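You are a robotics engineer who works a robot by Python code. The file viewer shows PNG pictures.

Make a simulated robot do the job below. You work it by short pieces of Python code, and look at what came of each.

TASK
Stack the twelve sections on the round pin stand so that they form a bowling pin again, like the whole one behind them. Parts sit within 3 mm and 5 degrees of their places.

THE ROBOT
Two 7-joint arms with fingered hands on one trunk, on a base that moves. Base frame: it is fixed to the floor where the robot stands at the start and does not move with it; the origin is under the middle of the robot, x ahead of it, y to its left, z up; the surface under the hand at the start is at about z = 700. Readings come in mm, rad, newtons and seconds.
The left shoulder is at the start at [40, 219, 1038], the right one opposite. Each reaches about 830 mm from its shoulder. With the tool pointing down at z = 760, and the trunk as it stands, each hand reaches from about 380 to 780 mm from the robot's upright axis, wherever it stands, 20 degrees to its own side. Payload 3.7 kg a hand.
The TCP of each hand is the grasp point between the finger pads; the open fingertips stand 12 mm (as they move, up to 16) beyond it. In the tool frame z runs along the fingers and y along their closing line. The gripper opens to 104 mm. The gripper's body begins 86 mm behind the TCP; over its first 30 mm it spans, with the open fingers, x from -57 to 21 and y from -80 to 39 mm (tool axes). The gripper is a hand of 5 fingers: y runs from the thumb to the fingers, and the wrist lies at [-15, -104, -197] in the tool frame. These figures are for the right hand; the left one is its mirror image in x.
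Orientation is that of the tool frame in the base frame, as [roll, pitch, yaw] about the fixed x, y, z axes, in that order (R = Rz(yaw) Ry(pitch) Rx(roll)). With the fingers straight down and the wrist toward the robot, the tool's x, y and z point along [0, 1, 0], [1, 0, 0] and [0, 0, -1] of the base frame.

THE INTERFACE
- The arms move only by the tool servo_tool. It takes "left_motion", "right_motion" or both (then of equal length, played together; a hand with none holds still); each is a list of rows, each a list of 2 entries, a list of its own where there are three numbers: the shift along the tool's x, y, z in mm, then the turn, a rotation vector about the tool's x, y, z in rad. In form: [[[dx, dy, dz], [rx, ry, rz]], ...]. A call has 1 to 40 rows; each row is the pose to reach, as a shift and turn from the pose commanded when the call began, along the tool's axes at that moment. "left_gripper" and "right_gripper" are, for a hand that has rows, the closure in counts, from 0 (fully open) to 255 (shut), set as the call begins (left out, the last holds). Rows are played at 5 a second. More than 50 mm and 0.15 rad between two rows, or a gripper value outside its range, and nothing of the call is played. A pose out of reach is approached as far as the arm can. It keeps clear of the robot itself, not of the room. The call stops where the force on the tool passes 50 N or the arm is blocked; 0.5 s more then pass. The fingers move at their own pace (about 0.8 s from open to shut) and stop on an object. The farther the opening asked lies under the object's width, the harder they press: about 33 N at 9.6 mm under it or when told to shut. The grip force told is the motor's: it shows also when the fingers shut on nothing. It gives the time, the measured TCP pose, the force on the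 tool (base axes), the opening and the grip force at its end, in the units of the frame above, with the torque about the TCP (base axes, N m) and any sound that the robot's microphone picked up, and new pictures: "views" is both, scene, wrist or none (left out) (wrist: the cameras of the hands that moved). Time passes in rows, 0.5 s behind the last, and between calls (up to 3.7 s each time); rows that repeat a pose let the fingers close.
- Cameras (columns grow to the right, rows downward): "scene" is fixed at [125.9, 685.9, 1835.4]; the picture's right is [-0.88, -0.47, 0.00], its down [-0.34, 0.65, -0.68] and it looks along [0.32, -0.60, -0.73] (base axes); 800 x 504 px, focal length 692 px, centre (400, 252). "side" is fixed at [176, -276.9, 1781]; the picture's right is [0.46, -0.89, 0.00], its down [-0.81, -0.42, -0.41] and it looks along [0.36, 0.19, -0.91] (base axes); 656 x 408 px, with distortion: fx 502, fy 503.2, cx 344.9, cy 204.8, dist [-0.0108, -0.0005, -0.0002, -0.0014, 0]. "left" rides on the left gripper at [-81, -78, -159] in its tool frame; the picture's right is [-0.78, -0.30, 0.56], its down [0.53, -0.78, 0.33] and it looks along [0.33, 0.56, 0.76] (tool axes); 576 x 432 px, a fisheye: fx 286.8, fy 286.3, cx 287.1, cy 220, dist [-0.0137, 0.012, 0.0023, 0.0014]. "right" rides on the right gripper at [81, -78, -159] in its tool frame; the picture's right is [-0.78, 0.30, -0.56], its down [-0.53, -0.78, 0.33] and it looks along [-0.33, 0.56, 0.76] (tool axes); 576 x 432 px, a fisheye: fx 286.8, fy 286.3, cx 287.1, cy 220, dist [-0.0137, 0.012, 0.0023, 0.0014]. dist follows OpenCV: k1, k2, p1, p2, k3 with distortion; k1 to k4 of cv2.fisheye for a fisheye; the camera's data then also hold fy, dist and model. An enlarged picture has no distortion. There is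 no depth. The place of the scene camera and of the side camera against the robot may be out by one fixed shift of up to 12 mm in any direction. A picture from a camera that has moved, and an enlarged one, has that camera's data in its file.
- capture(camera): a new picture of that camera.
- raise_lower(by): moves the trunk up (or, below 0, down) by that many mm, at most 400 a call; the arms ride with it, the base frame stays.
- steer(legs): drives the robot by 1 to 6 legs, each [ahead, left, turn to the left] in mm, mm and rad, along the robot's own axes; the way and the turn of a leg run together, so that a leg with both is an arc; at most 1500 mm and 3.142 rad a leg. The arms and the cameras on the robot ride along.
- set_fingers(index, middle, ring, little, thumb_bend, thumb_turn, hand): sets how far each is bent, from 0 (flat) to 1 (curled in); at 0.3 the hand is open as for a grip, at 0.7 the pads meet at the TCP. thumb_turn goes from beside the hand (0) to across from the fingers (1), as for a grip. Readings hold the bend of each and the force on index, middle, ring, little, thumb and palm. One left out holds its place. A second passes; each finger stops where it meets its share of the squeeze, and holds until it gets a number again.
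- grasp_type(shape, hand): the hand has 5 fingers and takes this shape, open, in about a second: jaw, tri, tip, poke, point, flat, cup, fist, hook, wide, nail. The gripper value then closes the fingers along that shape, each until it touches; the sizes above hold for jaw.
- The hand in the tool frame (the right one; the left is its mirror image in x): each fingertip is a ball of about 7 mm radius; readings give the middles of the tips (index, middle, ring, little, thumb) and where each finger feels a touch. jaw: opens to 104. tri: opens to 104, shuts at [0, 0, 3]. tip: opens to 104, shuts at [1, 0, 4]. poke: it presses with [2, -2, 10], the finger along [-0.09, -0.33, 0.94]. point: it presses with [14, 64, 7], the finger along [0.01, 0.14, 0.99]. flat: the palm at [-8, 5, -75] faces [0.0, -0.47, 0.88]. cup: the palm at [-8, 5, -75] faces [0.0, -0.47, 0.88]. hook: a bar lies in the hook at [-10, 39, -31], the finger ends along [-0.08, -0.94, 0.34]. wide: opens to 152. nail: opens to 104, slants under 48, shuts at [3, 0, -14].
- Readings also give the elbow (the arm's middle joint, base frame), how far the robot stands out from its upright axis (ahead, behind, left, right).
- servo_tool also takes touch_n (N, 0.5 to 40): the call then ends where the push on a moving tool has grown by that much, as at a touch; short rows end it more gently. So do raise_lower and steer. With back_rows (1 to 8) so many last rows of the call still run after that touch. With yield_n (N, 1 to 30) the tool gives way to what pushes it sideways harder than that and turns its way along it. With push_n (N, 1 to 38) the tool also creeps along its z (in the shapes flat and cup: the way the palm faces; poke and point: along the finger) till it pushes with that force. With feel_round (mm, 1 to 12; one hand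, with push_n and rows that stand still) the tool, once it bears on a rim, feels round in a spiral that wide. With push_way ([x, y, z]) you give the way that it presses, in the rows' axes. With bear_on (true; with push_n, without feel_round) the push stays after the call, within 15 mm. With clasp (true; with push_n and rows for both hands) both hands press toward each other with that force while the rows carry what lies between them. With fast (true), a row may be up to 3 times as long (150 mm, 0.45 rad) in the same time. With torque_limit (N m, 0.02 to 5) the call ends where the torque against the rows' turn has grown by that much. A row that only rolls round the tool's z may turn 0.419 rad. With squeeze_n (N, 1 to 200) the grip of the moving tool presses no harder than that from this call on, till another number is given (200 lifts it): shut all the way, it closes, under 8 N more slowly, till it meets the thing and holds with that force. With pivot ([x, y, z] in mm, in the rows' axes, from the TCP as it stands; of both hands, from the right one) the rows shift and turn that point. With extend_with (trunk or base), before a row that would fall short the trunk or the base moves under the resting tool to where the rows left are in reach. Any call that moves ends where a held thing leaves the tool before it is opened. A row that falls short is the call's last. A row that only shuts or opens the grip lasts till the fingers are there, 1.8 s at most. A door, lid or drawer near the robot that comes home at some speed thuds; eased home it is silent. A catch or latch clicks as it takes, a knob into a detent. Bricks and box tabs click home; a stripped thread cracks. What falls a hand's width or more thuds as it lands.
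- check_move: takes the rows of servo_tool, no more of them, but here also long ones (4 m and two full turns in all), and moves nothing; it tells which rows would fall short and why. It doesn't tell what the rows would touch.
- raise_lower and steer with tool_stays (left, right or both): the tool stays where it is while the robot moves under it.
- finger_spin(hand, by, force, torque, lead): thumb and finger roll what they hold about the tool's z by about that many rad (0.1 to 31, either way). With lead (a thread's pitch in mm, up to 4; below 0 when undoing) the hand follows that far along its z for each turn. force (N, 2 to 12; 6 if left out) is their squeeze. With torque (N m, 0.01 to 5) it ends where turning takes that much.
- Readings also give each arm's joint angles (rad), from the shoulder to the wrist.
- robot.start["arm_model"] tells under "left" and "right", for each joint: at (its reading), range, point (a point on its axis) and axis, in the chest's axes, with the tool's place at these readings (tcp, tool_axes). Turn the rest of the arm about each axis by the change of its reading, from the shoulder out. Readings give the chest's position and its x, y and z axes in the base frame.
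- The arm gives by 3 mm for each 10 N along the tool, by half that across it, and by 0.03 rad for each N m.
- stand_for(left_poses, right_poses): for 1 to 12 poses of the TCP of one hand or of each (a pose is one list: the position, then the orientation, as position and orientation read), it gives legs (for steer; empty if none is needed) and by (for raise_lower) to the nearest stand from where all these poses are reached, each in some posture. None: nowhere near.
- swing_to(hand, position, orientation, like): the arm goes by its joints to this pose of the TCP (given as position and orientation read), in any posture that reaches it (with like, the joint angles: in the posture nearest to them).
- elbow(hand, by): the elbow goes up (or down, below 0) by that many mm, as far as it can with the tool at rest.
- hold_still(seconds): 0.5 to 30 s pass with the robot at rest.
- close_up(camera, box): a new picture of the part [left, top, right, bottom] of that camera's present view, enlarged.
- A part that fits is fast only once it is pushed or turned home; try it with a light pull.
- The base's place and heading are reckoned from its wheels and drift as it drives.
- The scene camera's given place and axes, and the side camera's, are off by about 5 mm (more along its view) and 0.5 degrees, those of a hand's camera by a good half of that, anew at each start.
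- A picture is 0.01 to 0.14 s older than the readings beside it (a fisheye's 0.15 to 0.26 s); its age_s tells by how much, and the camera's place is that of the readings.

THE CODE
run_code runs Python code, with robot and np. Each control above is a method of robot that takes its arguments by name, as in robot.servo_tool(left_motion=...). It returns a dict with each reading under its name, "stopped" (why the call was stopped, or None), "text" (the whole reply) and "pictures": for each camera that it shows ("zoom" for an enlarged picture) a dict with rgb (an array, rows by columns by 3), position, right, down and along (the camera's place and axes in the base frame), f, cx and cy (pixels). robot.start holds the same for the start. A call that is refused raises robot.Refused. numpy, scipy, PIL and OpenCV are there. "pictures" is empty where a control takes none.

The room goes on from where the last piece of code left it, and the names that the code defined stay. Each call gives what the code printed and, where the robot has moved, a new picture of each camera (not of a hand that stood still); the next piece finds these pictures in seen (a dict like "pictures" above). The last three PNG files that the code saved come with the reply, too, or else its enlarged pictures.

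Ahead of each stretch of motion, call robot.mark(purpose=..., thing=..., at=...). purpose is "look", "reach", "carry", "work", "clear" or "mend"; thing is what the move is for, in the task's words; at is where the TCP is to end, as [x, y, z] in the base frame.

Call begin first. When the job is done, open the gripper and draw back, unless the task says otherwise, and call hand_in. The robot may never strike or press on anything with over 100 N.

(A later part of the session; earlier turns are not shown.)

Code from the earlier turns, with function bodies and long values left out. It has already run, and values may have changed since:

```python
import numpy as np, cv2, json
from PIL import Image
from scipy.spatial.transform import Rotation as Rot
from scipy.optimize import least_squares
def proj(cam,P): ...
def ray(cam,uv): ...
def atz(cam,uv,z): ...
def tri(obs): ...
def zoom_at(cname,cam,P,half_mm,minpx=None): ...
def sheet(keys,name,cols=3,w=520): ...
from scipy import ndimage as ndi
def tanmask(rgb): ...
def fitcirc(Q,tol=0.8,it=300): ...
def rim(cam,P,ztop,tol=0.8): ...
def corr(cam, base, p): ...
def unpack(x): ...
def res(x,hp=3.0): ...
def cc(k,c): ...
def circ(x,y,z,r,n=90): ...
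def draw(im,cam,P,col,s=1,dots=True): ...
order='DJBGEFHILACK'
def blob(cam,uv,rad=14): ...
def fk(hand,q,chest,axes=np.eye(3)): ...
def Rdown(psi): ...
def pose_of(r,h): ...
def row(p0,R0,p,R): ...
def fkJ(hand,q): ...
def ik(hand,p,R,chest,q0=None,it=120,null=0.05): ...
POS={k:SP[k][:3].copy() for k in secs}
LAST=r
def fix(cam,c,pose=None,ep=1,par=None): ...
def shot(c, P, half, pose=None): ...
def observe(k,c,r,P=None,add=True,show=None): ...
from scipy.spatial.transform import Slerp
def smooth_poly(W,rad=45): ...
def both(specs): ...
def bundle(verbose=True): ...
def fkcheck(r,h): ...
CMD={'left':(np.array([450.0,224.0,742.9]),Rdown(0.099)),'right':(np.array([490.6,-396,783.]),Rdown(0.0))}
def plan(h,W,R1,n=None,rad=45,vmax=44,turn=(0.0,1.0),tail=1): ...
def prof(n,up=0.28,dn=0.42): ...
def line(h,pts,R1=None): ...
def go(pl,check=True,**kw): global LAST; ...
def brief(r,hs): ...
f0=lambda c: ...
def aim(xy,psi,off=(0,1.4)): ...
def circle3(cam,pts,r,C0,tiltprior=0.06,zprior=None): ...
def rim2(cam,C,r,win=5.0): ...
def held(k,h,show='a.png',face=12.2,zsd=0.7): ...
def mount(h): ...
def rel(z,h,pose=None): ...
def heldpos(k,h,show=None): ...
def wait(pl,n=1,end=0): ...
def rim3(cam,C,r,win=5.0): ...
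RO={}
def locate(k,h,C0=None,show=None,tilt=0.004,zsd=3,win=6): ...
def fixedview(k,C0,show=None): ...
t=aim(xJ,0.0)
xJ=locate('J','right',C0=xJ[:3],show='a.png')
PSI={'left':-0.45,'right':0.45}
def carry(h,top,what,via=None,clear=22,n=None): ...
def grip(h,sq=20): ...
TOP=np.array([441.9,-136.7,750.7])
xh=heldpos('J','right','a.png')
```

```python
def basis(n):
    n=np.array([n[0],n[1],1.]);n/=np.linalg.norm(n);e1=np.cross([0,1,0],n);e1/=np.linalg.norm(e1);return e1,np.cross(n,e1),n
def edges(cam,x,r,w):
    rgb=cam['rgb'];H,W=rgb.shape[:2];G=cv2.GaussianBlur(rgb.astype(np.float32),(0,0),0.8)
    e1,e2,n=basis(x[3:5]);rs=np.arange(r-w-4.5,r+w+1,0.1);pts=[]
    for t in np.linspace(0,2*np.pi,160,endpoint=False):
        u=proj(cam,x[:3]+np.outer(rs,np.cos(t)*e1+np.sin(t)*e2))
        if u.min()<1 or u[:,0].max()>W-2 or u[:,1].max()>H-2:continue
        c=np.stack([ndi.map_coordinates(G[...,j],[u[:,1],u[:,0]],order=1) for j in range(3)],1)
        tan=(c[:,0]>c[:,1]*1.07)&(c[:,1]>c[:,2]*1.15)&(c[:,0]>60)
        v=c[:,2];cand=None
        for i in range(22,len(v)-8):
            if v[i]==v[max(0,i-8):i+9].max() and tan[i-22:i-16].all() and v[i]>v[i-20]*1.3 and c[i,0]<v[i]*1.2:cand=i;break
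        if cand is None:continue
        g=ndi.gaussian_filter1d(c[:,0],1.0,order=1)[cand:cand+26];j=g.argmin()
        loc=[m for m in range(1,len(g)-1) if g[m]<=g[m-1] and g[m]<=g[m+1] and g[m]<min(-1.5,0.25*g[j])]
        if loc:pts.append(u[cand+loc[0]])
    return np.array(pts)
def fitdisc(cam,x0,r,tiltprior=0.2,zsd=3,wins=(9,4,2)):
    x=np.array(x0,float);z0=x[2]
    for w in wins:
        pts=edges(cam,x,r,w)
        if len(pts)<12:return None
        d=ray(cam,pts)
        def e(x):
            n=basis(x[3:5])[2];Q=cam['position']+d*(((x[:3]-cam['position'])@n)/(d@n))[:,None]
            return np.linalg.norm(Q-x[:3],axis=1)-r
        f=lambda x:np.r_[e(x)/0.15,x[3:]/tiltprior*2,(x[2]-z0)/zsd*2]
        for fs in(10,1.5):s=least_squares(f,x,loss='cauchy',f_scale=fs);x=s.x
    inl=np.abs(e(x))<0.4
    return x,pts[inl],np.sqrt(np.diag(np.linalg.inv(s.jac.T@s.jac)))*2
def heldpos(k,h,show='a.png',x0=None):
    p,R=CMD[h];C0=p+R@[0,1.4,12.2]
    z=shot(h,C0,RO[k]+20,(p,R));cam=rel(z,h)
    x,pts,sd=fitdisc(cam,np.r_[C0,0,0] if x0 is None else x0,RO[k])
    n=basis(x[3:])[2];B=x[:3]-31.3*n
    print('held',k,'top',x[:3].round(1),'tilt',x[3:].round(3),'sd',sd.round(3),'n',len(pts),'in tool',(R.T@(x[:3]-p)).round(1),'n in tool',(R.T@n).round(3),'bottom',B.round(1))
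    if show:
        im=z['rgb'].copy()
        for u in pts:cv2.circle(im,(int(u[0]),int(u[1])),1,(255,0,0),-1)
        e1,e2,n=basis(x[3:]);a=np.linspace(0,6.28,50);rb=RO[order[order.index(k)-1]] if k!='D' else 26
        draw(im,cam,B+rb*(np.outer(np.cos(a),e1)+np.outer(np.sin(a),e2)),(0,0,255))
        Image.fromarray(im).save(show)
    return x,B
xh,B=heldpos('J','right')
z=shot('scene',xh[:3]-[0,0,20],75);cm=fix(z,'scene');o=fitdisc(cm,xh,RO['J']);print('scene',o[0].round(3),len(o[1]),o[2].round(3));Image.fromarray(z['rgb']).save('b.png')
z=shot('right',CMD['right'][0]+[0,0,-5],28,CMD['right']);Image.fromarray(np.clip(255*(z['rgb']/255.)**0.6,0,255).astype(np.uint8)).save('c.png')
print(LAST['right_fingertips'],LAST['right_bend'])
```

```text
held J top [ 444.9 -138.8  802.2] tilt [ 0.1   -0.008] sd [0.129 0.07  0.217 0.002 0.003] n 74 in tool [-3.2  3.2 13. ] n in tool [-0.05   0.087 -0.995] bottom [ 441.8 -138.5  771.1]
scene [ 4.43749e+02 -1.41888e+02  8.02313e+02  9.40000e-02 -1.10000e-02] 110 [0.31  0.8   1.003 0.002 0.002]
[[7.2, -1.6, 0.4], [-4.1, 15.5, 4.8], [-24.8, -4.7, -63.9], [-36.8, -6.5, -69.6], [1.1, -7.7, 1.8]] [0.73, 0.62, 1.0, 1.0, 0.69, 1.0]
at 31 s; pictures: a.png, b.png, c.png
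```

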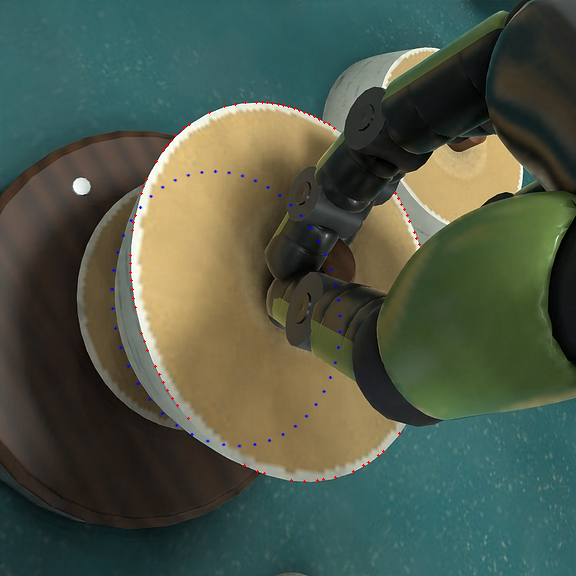

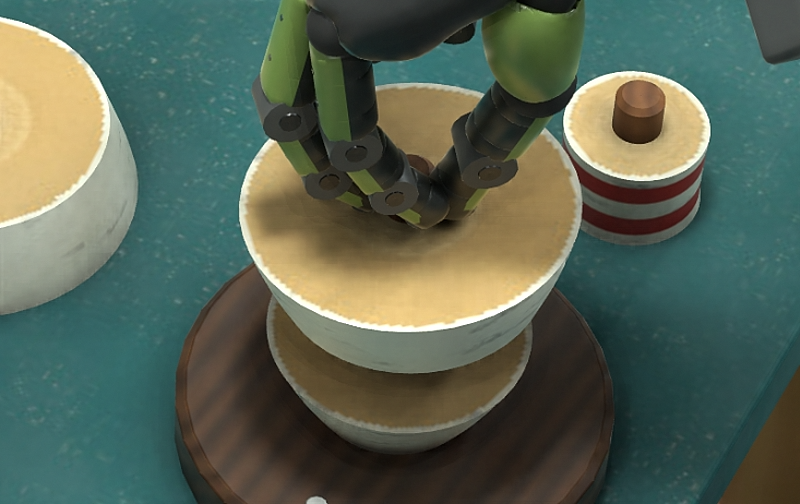

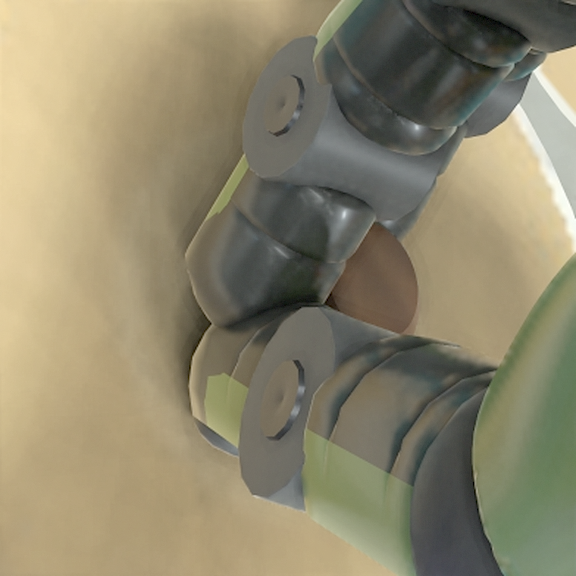

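```python
def levelpose(h,xh,target,gap):
    p,R=CMD[h];n=basis(xh[3:])[2];B=xh[:3]-31.3*n
    ax=np.cross(n,[0,0,1]);Q=Rot.from_rotvec(ax/max(np.linalg.norm(ax),1e-9)*np.arccos(n[2])).as_matrix()
    return np.array(target[:3])+[0,0,gap]+Q@(p-B),Q@R,B
def seat(h,xh,target,what,touch=3.0):
    p,R=CMD[h];p1,R1,B=levelpose(h,xh,target,0)
    g0=B[2]-target[2];print('gap',round(g0,1),'shift of hole',(np.array(target[:2])-B[:2]).round(1))
    sl=Slerp([0,1],Rot.from_matrix([R,R1]));P=[];Rs=[]
    big=np.linalg.norm(p1[:2]-p[:2])>2.5 or np.linalg.norm(Rot.from_matrix(R.T@R1).as_rotvec())>0.03
    for u,g in ([(0.4,g0-0.7),(0.85,g0-1.7),(1,g0-3)] if big else [(0.7,g0-1.3),(1,g0-3)]):
        P.append(np.r_[p[:2]+u*(p1[:2]-p[:2]),p[2]+u*(p1[2]+g0-p[2])-(g0-g)]);Rs.append(sl(u).as_matrix())
    g=g0-3
    while g>-4.5:
        g-=(2.2 if g>11 else 3.0 if g>4.5 else 1.3);P.append(p1+[0,0,g]);Rs.append(R1)
    pl={h:dict(rows=[row(p,R,a,b) for a,b in zip(P,Rs)],P=np.array(P),R=Rs)}
    robot.mark(purpose='carry',thing=what,at=list(map(float,p1)))
    r=go(pl,touch_n=touch)
    print('stopped at gap',round(CMD[h][0][2]-p1[2],1));return CMD[h][0][2]-p1[2]
tgt=np.array([443.5,-134.0,750.0])
g=seat('right',xh,tgt,'second section onto the peg of the first')
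xh,B=heldpos('J','right')
z=shot('scene',xh[:3]-[0,0,20],75);cm=fix(z,'scene');o=fitdisc(cm,xh,RO['J']);print('scene',o[0].round(3),len(o[1]),o[2].round(3));Image.fromarray(z['rgb']).save('b.png')
```

```text
gap 21.1 shift of hole [1.7 4.5]
t 33.3 stopped stopped in row 7 (right hand): the force on the tool changed by as much as was asked; the commanded pose now lies on the row's line, as far along as the tool got
right [ 437.  -134.2  808.1] psi 0.454 z [ 0.095 -0.01 ] F [-0.7, 0.0, 1.6] M [-0.01, 0.01, 0.02] open 1.9 grip 19.7 [0.0, 0.0, 0.0, 0.1, 0.0, 0.0]
   touch None elbow [335.8, -472.9, 918.0] q [1.082, 0.565, -1.255, 2.346, -2.541, 1.614, -2.066]
chest [51.7, -100.2, 1038.7] []
  meas-cmd right [-0.9 -1.8  0. ]
stopped at gap 14.3
held J top [ 421.4 -136.3  791.7] tilt [-0.374  0.093] sd [0.129 0.095 0.237 0.014 0.009] n 67 in tool [  4.5 -17.9  14.7] n in tool [ 0.182 -0.194 -0.964] bottom [ 432.3 -139.   762.5]
scene [ 4.17738e+02 -1.30707e+02  7.90784e+02 -3.68000e-01  2.07000e-01] 83 [0.485 1.407 1.854 0.006 0.005]
at 34 s; pictures: scene, right, side, a.png, b.png
```

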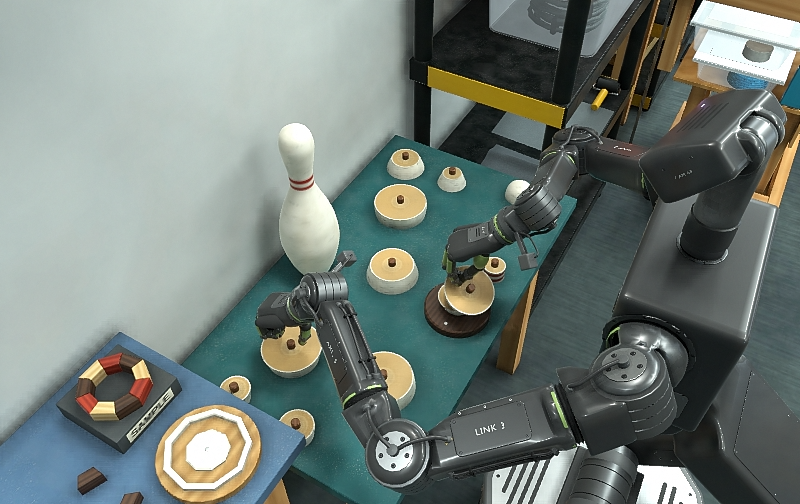

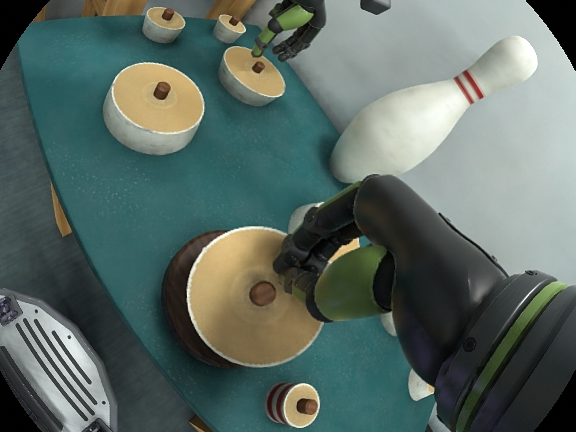

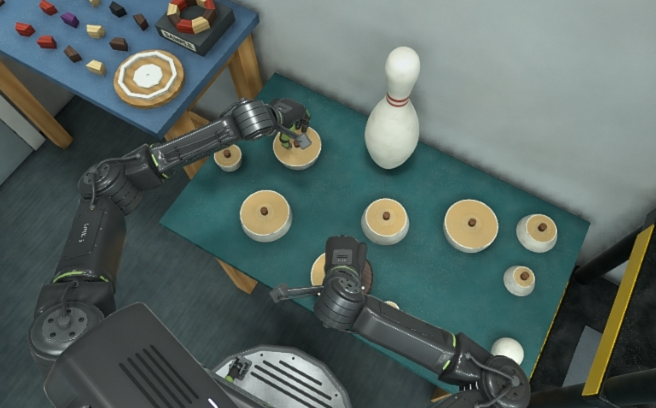

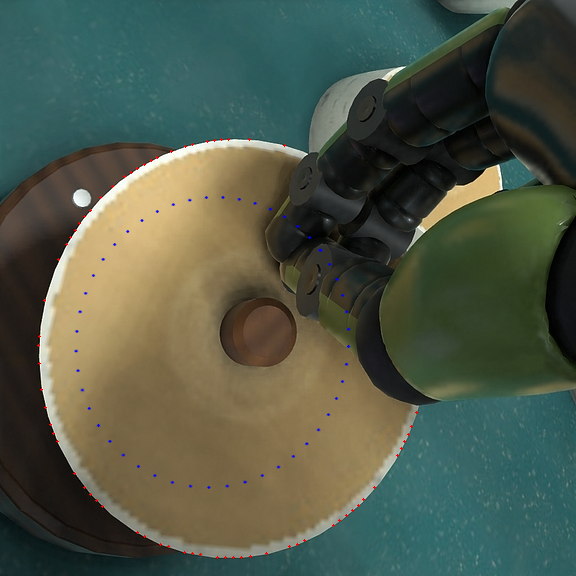

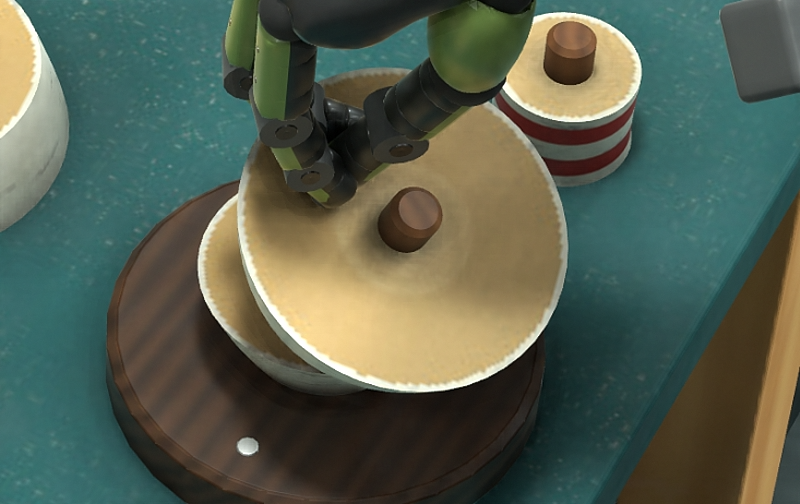

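```python
robot.mark(purpose='mend',thing='second section lying tilted on the stack',at=list(map(float,CMD['right'][0])))
LAST=robot.hold_still(seconds=0.5);brief(LAST,['right']);print(LAST['right_fingertips'],LAST['right_wrist_force'])
x0=np.array([420,-133,791,-0.37,0.15])
p,R=CMD['right']
z=shot('right',x0[:3],70,(p,R));cr=rel(z,'right');o1=fitdisc(cr,x0,RO['J'],tiltprior=1,zsd=10);print('right',o1[0].round(3),len(o1[1]),o1[2].round(3))
z=shot('scene',x0[:3]-[0,0,15],75);cs=fix(z,'scene');o2=fitdisc(cs,x0,RO['J'],tiltprior=1,zsd=3);print('scene',o2[0].round(3),len(o2[1]),o2[2].round(3));Image.fromarray(z['rgb']).save('a.png')
z=shot('left',x0[:3]-[0,0,15],80,CMD['left']);cl=rel(z,'left');Image.fromarray(np.clip(255*(z['rgb']/255.)**0.7,0,255).astype(np.uint8)).save('b.png')
z=shot('side',x0[:3]-[0,0,15],80);Image.fromarray(z['rgb']).save('c.png')
```

```text
t 34.2 stopped None
right [ 436.8 -134.   808.3] psi 0.454 z [ 0.097 -0.009] F [-0.27, -0.29, 2.38] M [0.02, -0.01, -0.02] open 1.0 grip 20.4 [0.0, 0.0, 0.0, 0.1, 0.0, 0.0]
   touch None elbow [338.7, -471.6, 914.1] q [1.08, 0.565, -1.255, 2.346, -2.543, 1.613, -2.065]
chest [51.6, -100.1, 1038.7] []
[[8.4, 5.5, 2.7], [-10.3, -0.6, -1.4], [-24.8, -4.7, -63.9], [-36.8, -6.5, -69.6], [0.9, 0.2, 0.2]] [-0.7, 0.4, 2.3]
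right [ 4.18615e+02 -1.28754e+02  7.89900e+02 -3.74000e-01  2.08000e-01] 83 [0.085 0.134 0.211 0.015 0.013]
scene [ 4.17921e+02 -1.31313e+02  7.89414e+02 -3.70000e-01  2.16000e-01] 82 [0.516 1.494 1.965 0.006 0.005]
Traceback (most recent call last):
  File "code34", line 8, in <module>
    z=shot('left',x0[:3]-[0,0,15],80,CMD['left']);cl=rel(z,'left');Image.fromarray(np.clip(255*(z['rgb']/255.)**0.7,0,255).astype(np.uint8)).save('b.png')
  File "code12", line 25, in shot
    return robot.close_up(camera=c,box=box)['pictures']['zoom']
           ~~~~~~~~~~~~~~^^^^^^^^^^^^^^^^^^
Refused: 685 is not a number from 0 to 576
at 34 s; pictures: scene, side, a.png
```

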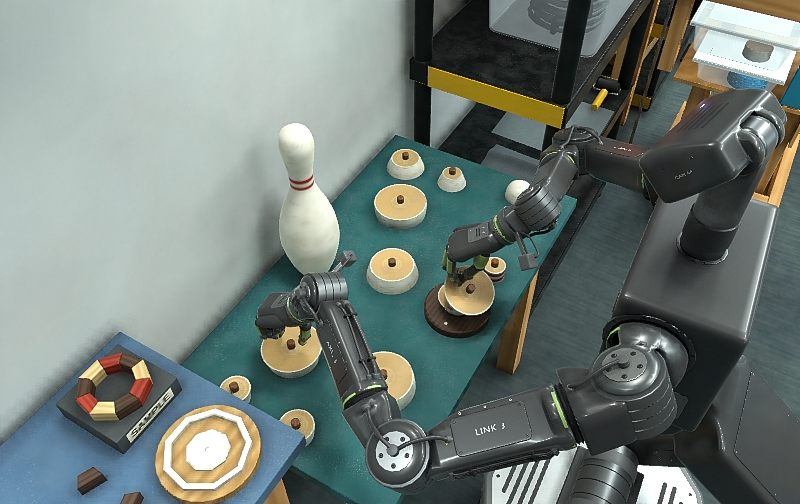

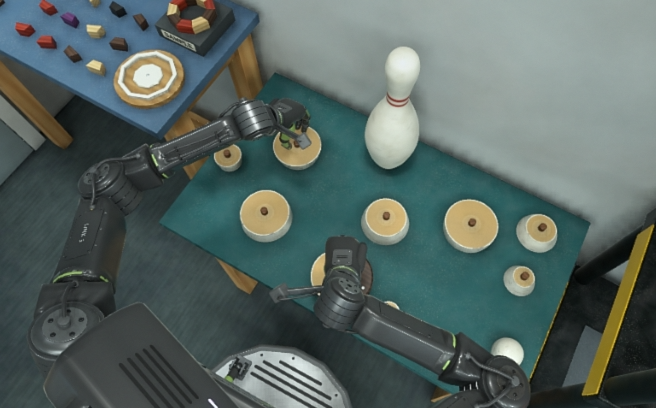

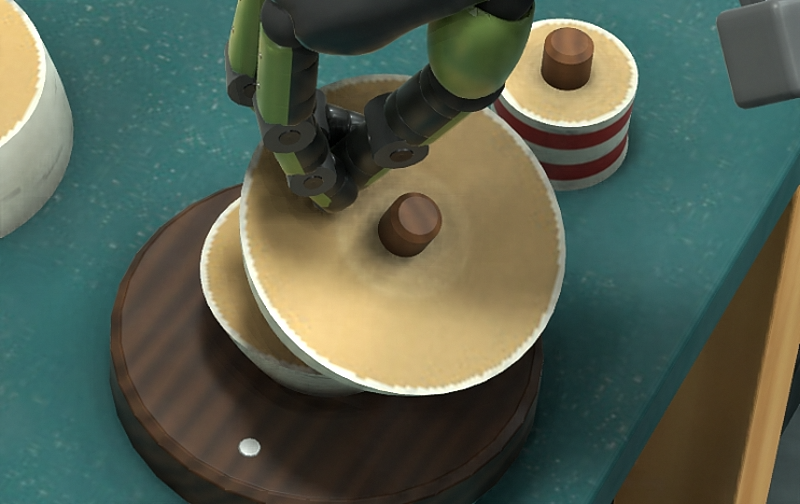

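```python
XJ=o1[0].copy();XJs=o2[0].copy()
def lookJ(show=None):
    p,R=CMD['right']
    z=shot('right',XJ[:3],70,(p,R));cr=rel(z,'right');a=fitdisc(cr,XJ,RO['J'],tiltprior=1,zsd=10);print('right',a[0].round(3).tolist(),len(a[1]))
    if show:Image.fromarray(z['rgb']).save('b.png')
    z=shot('scene',XJ[:3]-[0,0,15],75);cs=fix(z,'scene');b=fitdisc(cs,XJs,RO['J'],tiltprior=1,zsd=1);print('scene',b[0].round(3).tolist(),len(b[1]),'px',proj(cs,b[0][:3]).round(1),proj(cs,XJs[:3]).round(1))
    if show:Image.fromarray(z['rgb']).save(show)
    return a[0],b[0]
c=CMD['right'][0].copy()
robot.mark(purpose='mend',thing='second section lying tilted on the stack',at=list(map(float,c+[-1.8,1,-1.15])))
r=go(line('right',[c+[-0.9,0.5,-0.6]]+[c+[-1.8,1.0,-1.15]]*4),check=False)
F=np.array(r['right_mean force']);n=basis(XJ[3:])[2];L=-F+[0,0,-1.35];N=-L@n;T=L+N*n
print('load on the supports: normal',N.round(2),'tangential',T.round(2),'ratio',(np.linalg.norm(T)/N).round(2),'finger ratio',(np.linalg.norm(F-(F@n)*n)/(F@n)).round(2))
a,b=lookJ('a.png')
```

```text
t 35.6 stopped None
right [ 433.5 -132.6  807.5] psi 0.454 z [ 0.097 -0.009] F [-0.34, -0.1, 1.85] M [0.04, 0.0, 0.0] open 1.1 grip 19.4 [0.1, 0.0, 0.0, 0.0, 0.0, 0.0]
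   touch None elbow [336.4, -471.6, 912.9] q [1.079, 0.562, -1.258, 2.349, -2.548, 1.62, -2.059]
chest [51.7, -100.1, 1038.7] []
  meas-cmd right [-2.6 -1.2  0.5]
load on the supports: normal 3.04 tangential [-0.7   0.68 -0.4 ] ratio 0.35 finger ratio 0.31
right [418.092, -128.71, 789.064, -0.385, 0.203] 87
scene [417.184, -131.059, 789.279, -0.383, 0.211] 82 px [[408.2 214.1]] [[406.3 212.4]]
at 36 s; pictures: scene, side, b.png, a.png
```

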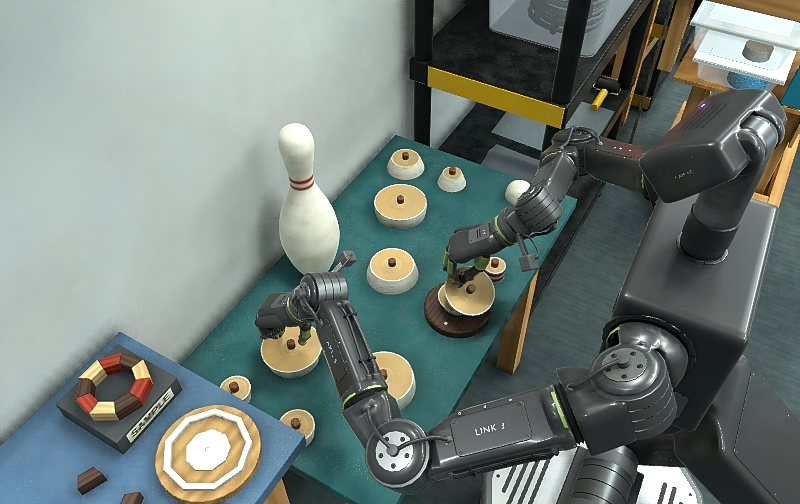

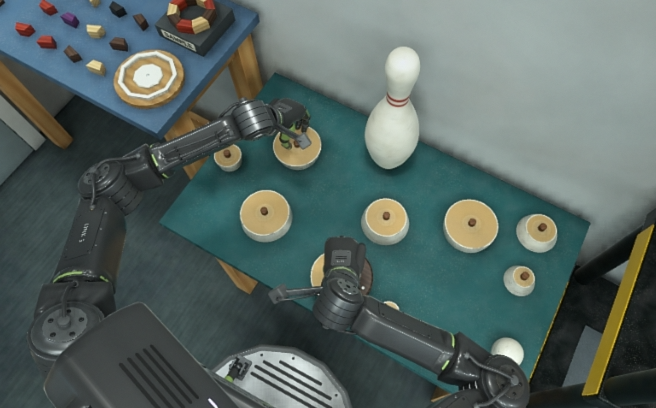

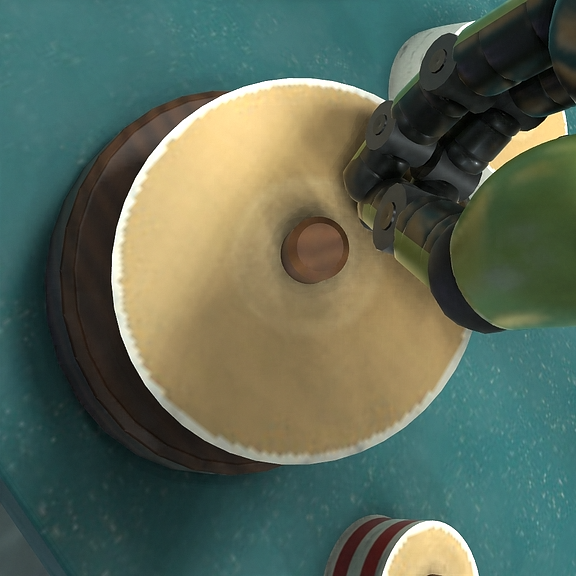

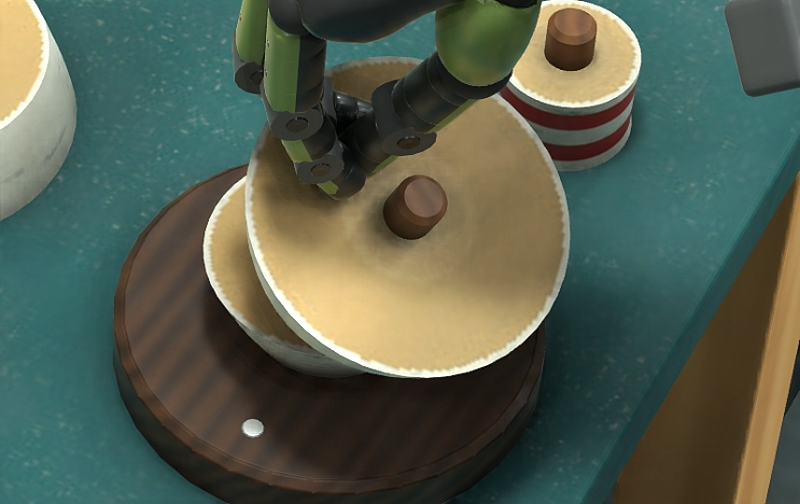

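```python
XJ=a.copy();XJs=b.copy()
BODY=[(-15,0,-95,40),(-15,-35,-120,42),(-15,-65,-150,42),(-15,-104,-197,62),(81,-78,-159,28),(40,-85,-165,15),(5,-42,-80,22)]
TRI=[(0,3,0,12),(0,20,-20,18),(0,38,-45,20),(-10,35,-75,25),(-30,15,-60,25),(2,-22,-20,11),(5,-40,-50,14)]+BODY
POINT=[(14,60,-25,9),(12,56,-50,10),(10,48,-78,13),(-10,22,-48,22),(-30,18,-52,22),(-45,12,-60,16),(10,-15,-45,15)]+BODY
def sph(h,S,p,R):
    S=np.array(S,float);return p+(S[:,:3]*[1 if h=='right' else -1,1,1])@R.T,S[:,3]
def cyl_d(C,c,n,r,h):
    # distance of points to a cylinder with top centre c, axis n, depth h
    d=C-c;a=d@n;q=np.linalg.norm(d-np.outer(a,n),axis=1)
    da=np.maximum(a,-h-a);dq=q-r
    return np.hypot(np.maximum(da,0),np.maximum(dq,0))+np.minimum(np.maximum(da,dq),0)
UP=np.array([0,0,1.]);CH=np.array(LAST['chest position'])
RC,RR=sph('right',TRI,*pose_of(LAST,'right'))
nJ=basis(XJs[3:])[2];u=-np.array([1,0,0])+nJ[0]*nJ;u/=np.linalg.norm(u);RIMPT=XJs[:3]+RO['J']*u;print(RIMPT)
tipc=np.array([-14,63,0.])
out=[]
for psi in(-1.5,-1.3,-1.1,-0.9,-0.7):
  for pitch in(0,0.25,0.5,0.75):
    for roll in(-0.5,-0.25,0,0.25):
        R=Rdown(psi)@Rot.from_euler('x',-pitch).as_matrix()@Rot.from_euler('y',roll).as_matrix()
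        tip=RIMPT+[-9,0,0]+R[:,2]*5;p=tip-R@tipc
        C,r_=sph('left',POINT,p,R)
        dr=(np.linalg.norm(C[:,None]-RC[None],axis=2)-r_[:,None]-RR[None]).min()
        dj=(cyl_d(C[1:],XJs[:3],nJ,RO['J'],31)-r_[1:]).min();dE=(cyl_d(C,POS['E']+[0,0,14],UP,60,46)-r_).min();dt=(C[:,2]-r_).min()-720
        if min(dr-25,dj-14,dE-20,dt-15)<0:continue
        q,e,m,pts=ik('left',p,R,CH,q0=LAST['left_joint angles'],it=70)
        out.append((psi,pitch,roll,round(dr),round(dj),round(dE),round(dt),round(e),m.min().round(2),m.argmin()+1,pts[3].round(0).tolist(),C[11].round(0).tolist(),R[:,2].round(2).tolist()))
for o in out:print(*o)
```

```text
[ 369.72045147 -134.73193812  771.90036295]
-1.5 0.25 0.25 37 21 117 56 0 0.15 4 [257.0, 359.0, 914.0] [246.0, 27.0, 866.0] [0.26, -0.22, -0.94]
-1.3 0.25 0 30 16 111 56 0 0.17 4 [252.0, 357.0, 904.0] [249.0, 16.0, 886.0] [0.07, -0.24, -0.97]
-1.3 0.25 0.25 39 27 127 56 0 0.03 4 [250.0, 353.0, 894.0] [216.0, 1.0, 866.0] [0.3, -0.16, -0.94]
-1.3 0.5 0.25 50 21 110 34 0 0.12 4 [200.0, 373.0, 883.0] [211.0, 18.0, 821.0] [0.36, -0.38, -0.85]
-1.1 0.25 0 33 24 116 56 0 0.05 4 [243.0, 353.0, 887.0] [222.0, -9.0, 886.0] [0.11, -0.22, -0.97]
-1.1 0.25 0.25 41 32 133 56 23 0.0 4 [253.0, 334.0, 870.0] [192.0, -30.0, 866.0] [0.33, -0.1, -0.94]
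-1.1 0.5 0 47 20 105 35 0 0.12 4 [194.0, 372.0, 877.0] [211.0, 11.0, 839.0] [0.22, -0.43, -0.88]
-1.1 0.5 0.25 51 28 121 34 0 0.02 4 [187.0, 360.0, 855.0] [184.0, -15.0, 821.0] [0.43, -0.3, -0.85]
-0.9 0.25 -0.25 34 22 106 52 0 0.07 4 [224.0, 359.0, 878.0] [229.0, -12.0, 898.0] [-0.04, -0.34, -0.94]
-0.9 0.25 0 36 30 123 56 18 0.0 4 [243.0, 337.0, 864.0] [200.0, -40.0, 886.0] [0.15, -0.19, -0.97]
-0.9 0.25 0.25 42 37 142 56 38 0.0 4 [261.0, 298.0, 840.0] [175.0, -66.0, 866.0] [0.34, -0.03, -0.94]
-0.9 0.5 -0.25 48 20 100 33 0 0.14 4 [180.0, 372.0, 868.0] [213.0, 8.0, 850.0] [0.09, -0.52, -0.85]
-0.9 0.5 0 49 28 115 35 0 0.03 4 [178.0, 358.0, 849.0] [185.0, -22.0, 839.0] [0.3, -0.38, -0.88]
-0.9 0.5 0.25 52 35 133 34 10 0.0 4 [187.0, 332.0, 823.0] [164.0, -52.0, 821.0] [0.48, -0.21, -0.85]
-0.7 0.25 -0.5 40 22 103 38 0 0.09 4 [196.0, 364.0, 866.0] [234.0, -9.0, 899.0] [-0.14, -0.51, -0.85]
-0.7 0.25 -0.25 38 29 116 52 13 0.0 4 [218.0, 344.0, 854.0] [208.0, -41.0, 898.0] [0.02, -0.34, -0.94]
-0.7 0.25 0 37 35 134 56 38 0.0 4 [250.0, 305.0, 836.0] [184.0, -73.0, 886.0] [0.19, -0.16, -0.97]
-0.7 0.25 0.25 41 40 153 56 28 0.0 4 [242.0, 245.0, 790.0] [165.0, -104.0, 866.0] [0.34, 0.03, -0.94]
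-0.7 0.5 -0.5 49 21 99 26 0 0.18 4 [158.0, 369.0, 854.0] [214.0, 8.0, 851.0] [0.01, -0.64, -0.77]
-0.7 0.5 -0.25 50 28 112 33 0 0.05 4 [159.0, 357.0, 840.0] [188.0, -24.0, 850.0] [0.2, -0.49, -0.85]
-0.7 0.5 0 50 34 128 35 9 0.0 4 [176.0, 331.0, 818.0] [166.0, -59.0, 839.0] [0.37, -0.31, -0.88]
-0.7 0.5 0.25 52 40 147 34 5 0.0 4 [176.0, 288.0, 783.0] [151.0, -93.0, 821.0] [0.51, -0.11, -0.85]
at 36 s; pictures: none, as the robot has not moved
```

```python
robot.mark(purpose='mend',thing='second section lying tilted: left index finger as a stop at its low rim',at=[352,-134,770])
LAST=robot.grasp_type(shape='point',hand='left');print(LAST['left_fingertips'],LAST['left_bend'],LAST['right_wrist_force'])
tipc=np.array(LAST['left_fingertips'][0])
out=[]
for psi in(-1.9,-1.7,-1.5,-1.3):
  for pitch in(0.1,0.3,0.5):
    for roll in(0.15,0.3,0.45,0.6):
        R=Rdown(psi)@Rot.from_euler('x',-pitch).as_matrix()@Rot.from_euler('y',roll).as_matrix()
        tip=RIMPT+[-9,0,0]+R[:,2]*5;p=tip-R@tipc
        C,r_=sph('left',POINT,p,R)
        dr=(np.linalg.norm(C[:,None]-RC[None],axis=2)-r_[:,None]-RR[None]).min()
        dj=(cyl_d(C[1:],XJs[:3],nJ,RO['J'],31)-r_[1:]).min();dt=(C[:,2]-r_).min()-720
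        if min(dr-35,dj-16,dt-20)<0:continue
        q,e,m,pts=ik('left',p,R,CH,q0=LAST['left_joint angles'],it=70)
        if m.min()<0.08:continue
        pre=p+[-12,0,3]
        pl=plan('left',[[676,109,810],[pre[0]+10,pre[1]+110,pre[2]+45],pre+[-2,35,14],pre],R,rad=60,turn=(0.05,0.8))
        c=robot.check_move(left_motion=pl['rows']+[row(*CMD['left'],p,R)])
        print(psi,pitch,roll,round(dr),round(dj),round(dt),m.min().round(2),m.argmin()+1,pts[3].round(0),C[10].round(0),R[:,2].round(2),len(pl['rows']),c['text'].split('\n')[0][:230])
```

```text
[[-14.5, 63.6, -1.0], [9.9, -7.5, -53.5], [25.5, -10.9, -57.0], [37.9, -9.8, -62.3], [-17.7, 34.0, -27.8]] [0.27, 0.97, 0.96, 0.96, 0.97, 0.58] [0.3, 0.1, 3.1]
-1.7 0.3 0.45 35 19 49 0.2 4 [255. 368. 929.] [332.  85. 899.] [ 0.4  -0.32 -0.86] 26 every row is in reach
-1.7 0.3 0.6 40 23 47 0.13 4 [242. 372. 919.] [305.  86. 889.] [ 0.53 -0.31 -0.79] 26 every row is in reach
-1.7 0.5 0.6 49 17 30 0.23 4 [219. 378. 907.] [308. 105. 845.] [ 0.51 -0.47 -0.72] 26 every row is in reach
-1.5 0.3 0.3 41 20 51 0.14 4 [247. 365. 912.] [317.  79. 905.] [ 0.31 -0.26 -0.91] 23 every row is in reach
-1.5 0.5 0.45 53 19 32 0.16 4 [206. 376. 892.] [288.  96. 854.] [ 0.46 -0.4  -0.79] 23 every row is in reach
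-1.5 0.5 0.6 56 24 30 0.12 4 [189. 373. 874.] [261.  89. 845.] [ 0.59 -0.35 -0.72] 23 every row is in reach
-1.3 0.3 0.15 39 21 51 0.1 4 [240. 362. 898.] [303.  75. 907.] [ 0.22 -0.24 -0.94] 20 every row is in reach
-1.3 0.5 0.15 48 17 34 0.17 4 [210. 375. 893.] [297.  96. 861.] [ 0.27 -0.42 -0.87] 21 every row is in reach
-1.3 0.5 0.3 51 22 33 0.1 4 [197. 372. 878.] [270.  88. 859.] [ 0.41 -0.36 -0.84] 20 every row is in reach
at 37 s; pictures: scene, left, side
```

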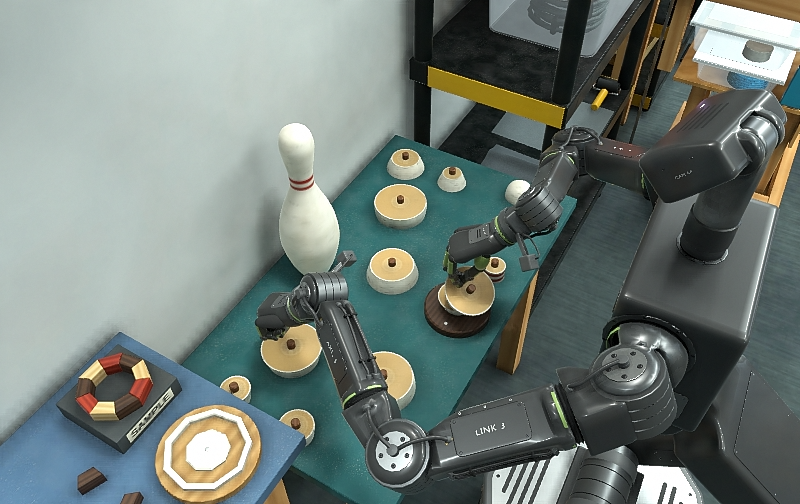

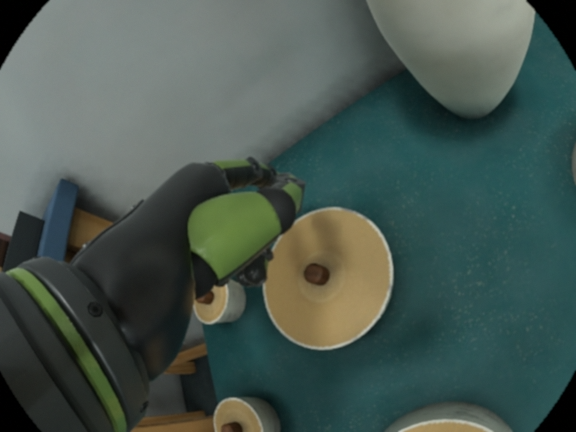

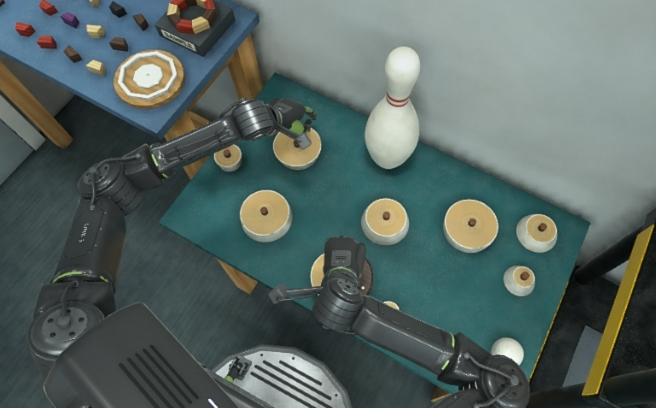

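```python
POINT=[(14,64,-1,7.5),(14,60,-25,9),(12,56,-50,10),(10,48,-78,13),(-10,15,-48,25),(-28,12,-52,25),(-42,10,-60,18),(18,34,-28,10),(20,0,-50,18)]+BODY
RG_=Rdown(-1.5)@Rot.from_euler('x',-0.5).as_matrix()@Rot.from_euler('y',0.45).as_matrix()
tipc=np.array([-14,63.6,-0.5])
pre=RIMPT+17*u-RG_@tipc
pl={'left':plan('left',[[670,109,815],[pre[0]+25,pre[1]+125,pre[2]+55],pre+[-8,35,16],pre],RG_,rad=55,turn=(0.05,0.75))}
for p_,R_ in zip(pl['left']['P'],pl['left']['R']):
    C,r_=sph('left',POINT,p_,R_)
    print(p_.round(0),'right',round((np.linalg.norm(C[:,None]-RC[None],axis=2)-r_[:,None]-RR[None]).min()),'J',round((cyl_d(C,XJs[:3],nJ,RO['J'],31)-r_).min()),'low',round((C[:,2]-r_).min()),'pin',round((cyl_d(C,np.array([760,-95,1081.]),UP,61,381)-r_).min()),'ymax',round((C[:,1]+r_).max()))
```

```text
[676. 109. 773.] right 157 J 205 low 767 pin 115 ymax 186
[675. 109. 778.] right 158 J 207 low 772 pin 115 ymax 186
[672. 109. 788.] right 158 J 211 low 781 pin 118 ymax 186
[663. 107. 800.] right 154 J 211 low 795 pin 120 ymax 188
[646. 104. 809.] right 144 J 203 low 807 pin 116 ymax 194
[623.  99. 812.] right 134 J 192 low 813 pin 115 ymax 202
[598.  93. 810.] right 132 J 183 low 814 pin 120 ymax 210
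[572.  88. 808.] right 136 J 181 low 816 pin 130 ymax 219
[547.  83. 807.] right 126 J 169 low 817 pin 146 ymax 228
[521.  77. 805.] right 126 J 154 low 818 pin 167 ymax 237
[496.  72. 803.] right 121 J 131 low 818 pin 191 ymax 246
[470.  66. 801.] right 105 J 108 low 818 pin 218 ymax 254
[445.  61. 799.] right 94 J 90 low 817 pin 246 ymax 262
[420.  53. 797.] right 92 J 78 low 815 pin 276 ymax 268
[398.  41. 792.] right 92 J 69 low 808 pin 302 ymax 266
[381.  23. 784.] right 92 J 60 low 798 pin 315 ymax 259
[371.   3. 776.] right 81 J 48 low 790 pin 319 ymax 239
[365. -17. 767.] right 72 J 36 low 781 pin 320 ymax 219
[361. -34. 760.] right 66 J 26 low 774 pin 319 ymax 202
[360. -49. 753.] right 64 J 18 low 767 pin 318 ymax 187
[360. -60. 748.] right 63 J 13 low 762 pin 316 ymax 176
[361. -68. 744.] right 63 J 11 low 758 pin 314 ymax 168
[362. -73. 742.] right 63 J 10 low 756 pin 312 ymax 163
[362. -76. 741.] right 62 J 10 low 755 pin 312 ymax 160
[362. -77. 741.] right 62 J 10 low 754 pin 311 ymax 159
at 37 s; pictures: none, as the robot has not moved
```

```python
r=go(pl)
print(r['right_wrist_force'],r['right_position'])
a,b=lookJ()
p,R=CMD['left'];T=p+R@tipc
z=shot('scene',RIMPT+[10,0,0],70);cs=fix(z,'scene');im=z['rgb'].copy();draw(im,cs,circ(*T,7,30),(255,255,0));draw(im,cs,RIMPT[None],(255,0,0));Image.fromarray(im).save('a.png')
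z=shot('right',RIMPT,50,CMD['right']);Image.fromarray(z['rgb']).save('b.png')
z=shot('left',RIMPT+[15,0,0],70,CMD['left']);cl=rel(z,'left');Image.fromarray(z['rgb']).save('c.png')
o=fitdisc(cl,XJs,RO['J'],tiltprior=1,zsd=5)
if o is not None:print('left cam',o[0].round(3).tolist(),len(o[1]),o[2].round(2))
```

```text
t 44.0 stopped None
left [360.5 -76.7 739.1] psi -1.498 z [ 0.464 -0.393] F [-0.1, -0.4, -0.4] M [0.01, -0.02, -0.03] open 0.1 grip 0.0 [0.1, 0.0, 0.1, 0.0, 0.0, 0.0]
   touch None elbow [293.0, 354.3, 991.2] q [1.407, 0.883, -2.267, 2.384, 2.384, 0.55, -1.73]
chest [49.6, -99.7, 1037.5] []
  meas-cmd left [-2.  -0.  -1.4]
[-0.5, 0.0, 2.9] [433.3, -133.0, 807.5]
right [417.035, -128.571, 788.686, -0.382, 0.176] 76
scene [415.954, -131.32, 788.87, -0.376, 0.177] 77 px [[409.  215.9]] [[405.  214.1]]
at 44 s; pictures: scene, left, side, a.png, b.png, c.png
```

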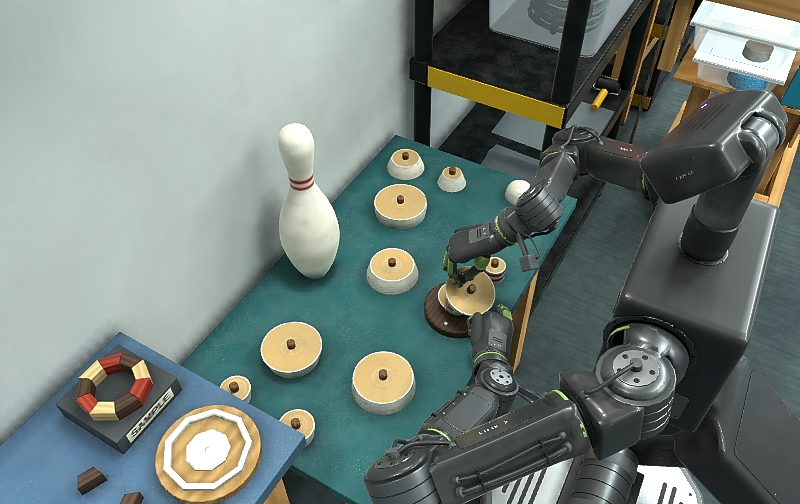

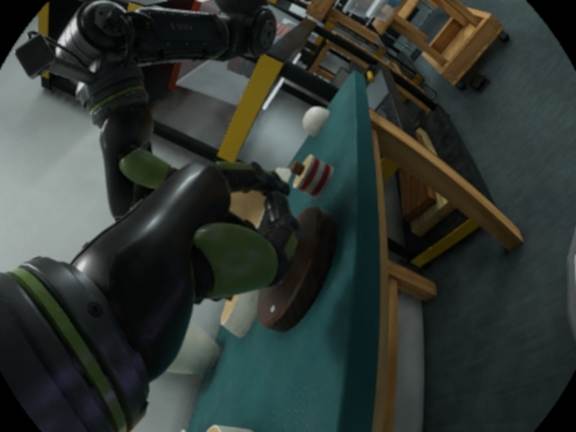

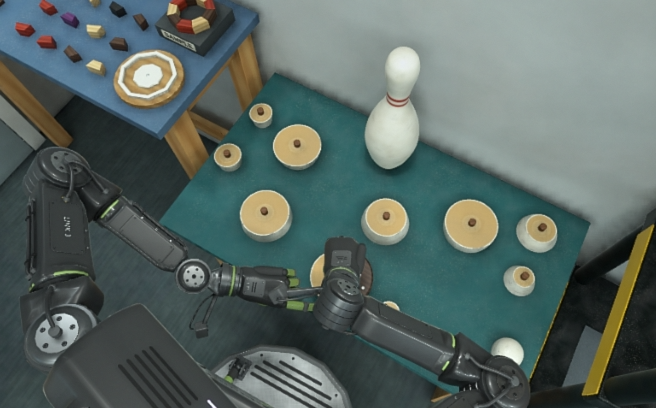

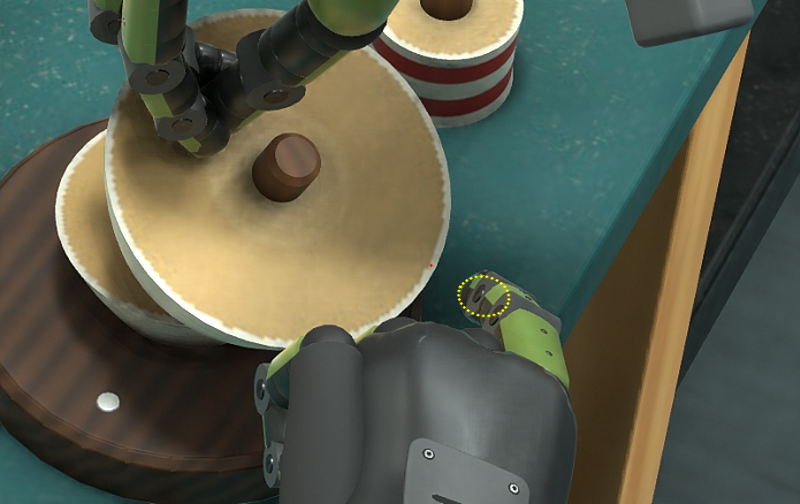

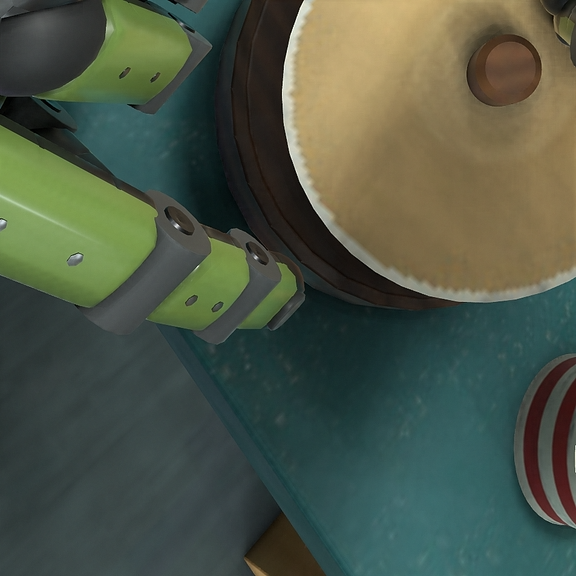

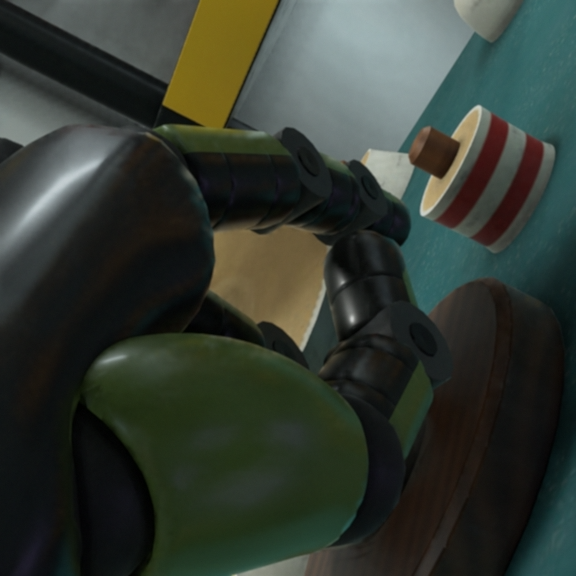

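```python
XJ=a.copy();XJs=b.copy()
zr_=shot('right',RIMPT,50,CMD['right']);cr=rel(zr_,'right');cr=dict(cr);cr['position']=cr['position']+(XJs[:3]-XJ[:3])
Tt,e=tri([(cs,(484,293)),(cr,(276,298))]);print('tip seen',Tt.round(1),e,'cmd',T.round(1),'meas',(pose_of(LAST,'left')[0]+pose_of(LAST,'left')[1]@tipc).round(1))
nJ=basis(XJs[3:])[2];u=-np.array([1,0,0])+nJ[0]*nJ;u/=np.linalg.norm(u);RIMPT=XJs[:3]+RO['J']*u;print('rim',RIMPT.round(1))
```

```text
tip seen [ 354.2 -138.   764.7] [array([0.2, 0.1]), array([ 0.2, -0.2])] cmd [ 353.8 -136.   766.1] meas [ 352.  -136.2  764.2]
rim [ 368.4 -134.4  771.5]
at 44 s; pictures: 280_zoom.png
```

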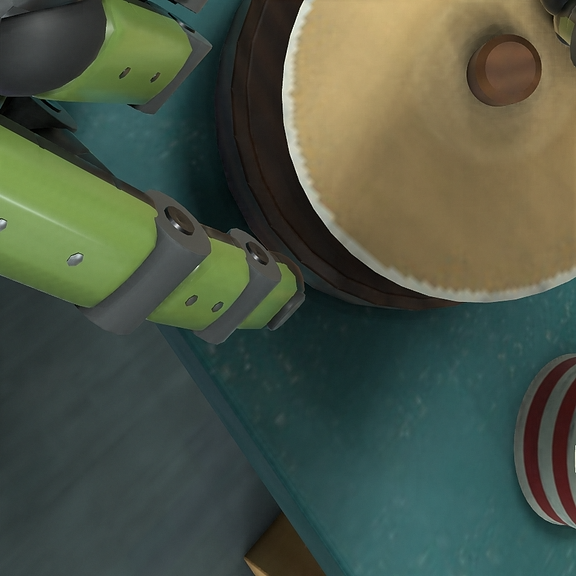

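```python
c=CMD['left'][0].copy();d=np.array([7.7,6.3,3.4])
robot.mark(purpose='mend',thing='second section: left fingertip against its low rim',at=list(map(float,c+d)))
r=go(line('left',[c+d*[0.35,0.6,0.6],c+d*[0.7,1,0.9],c+d]),check=False)
c=CMD['right'][0].copy()
robot.mark(purpose='mend',thing='second section: right fingers off its face',at=list(map(float,c+[8,-8,38])))
r=go({'right':plan('right',[c+[0,0,15],c+[8,-8,38]],Rdown(0.45),n=5,rad=10,turn=(0.3,1))},check=False)
print('left',r['left_wrist_force'],r['left_finger forces'],r.get('left_touch'))
a,b=lookJ('a.png')
```

```text
t 44.9 stopped None
left [367.3 -71.1 744.7] psi -1.498 z [ 0.464 -0.393] F [0.1, -0.2, 0.3] M [0.02, 0.01, -0.01] open 0.1 grip 0.1 [0.1, 0.0, 0.1, 0.1, 0.1, 0.1]
   touch None elbow [292.2, 357.4, 996.0] q [1.431, 0.908, -2.26, 2.375, 2.382, 0.506, -1.709]
chest [49.6, -99.7, 1037.5] []
  meas-cmd left [-2.9 -0.7  0.8]
t 46.4 stopped None
right [ 441.8 -140.1  843.4] psi 0.452 z [-0.001  0.004] F [0.2, 0.3, -0.3] M [-0.01, 0.0, 0.03] open 1.1 grip 20.0 [0.0, 0.1, 0.0, 0.1, 0.0, 0.0]
   touch None elbow [350.1, -475.6, 938.4] q [1.171, 0.572, -1.141, 2.288, -2.29, 1.637, -2.101]
chest [49.9, -99.8, 1037.5] []
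  meas-cmd right [-2.3 -0.7 -1.6]
left [-0.4, -0.2, -0.3] [0.5, 0.0, 0.0, 0.0, 0.1, 0.0] [[-9.4, 62.8, 4.6], None, None, None, None]
right [417.133, -130.362, 790.327, -0.334, 0.298] 84
scene [414.343, -134.787, 788.28, -0.439, 0.041] 92 px [[418.6 211.1]] [[409.  215.9]]
at 46 s; pictures: scene, right, left, side, b.png, a.png
```

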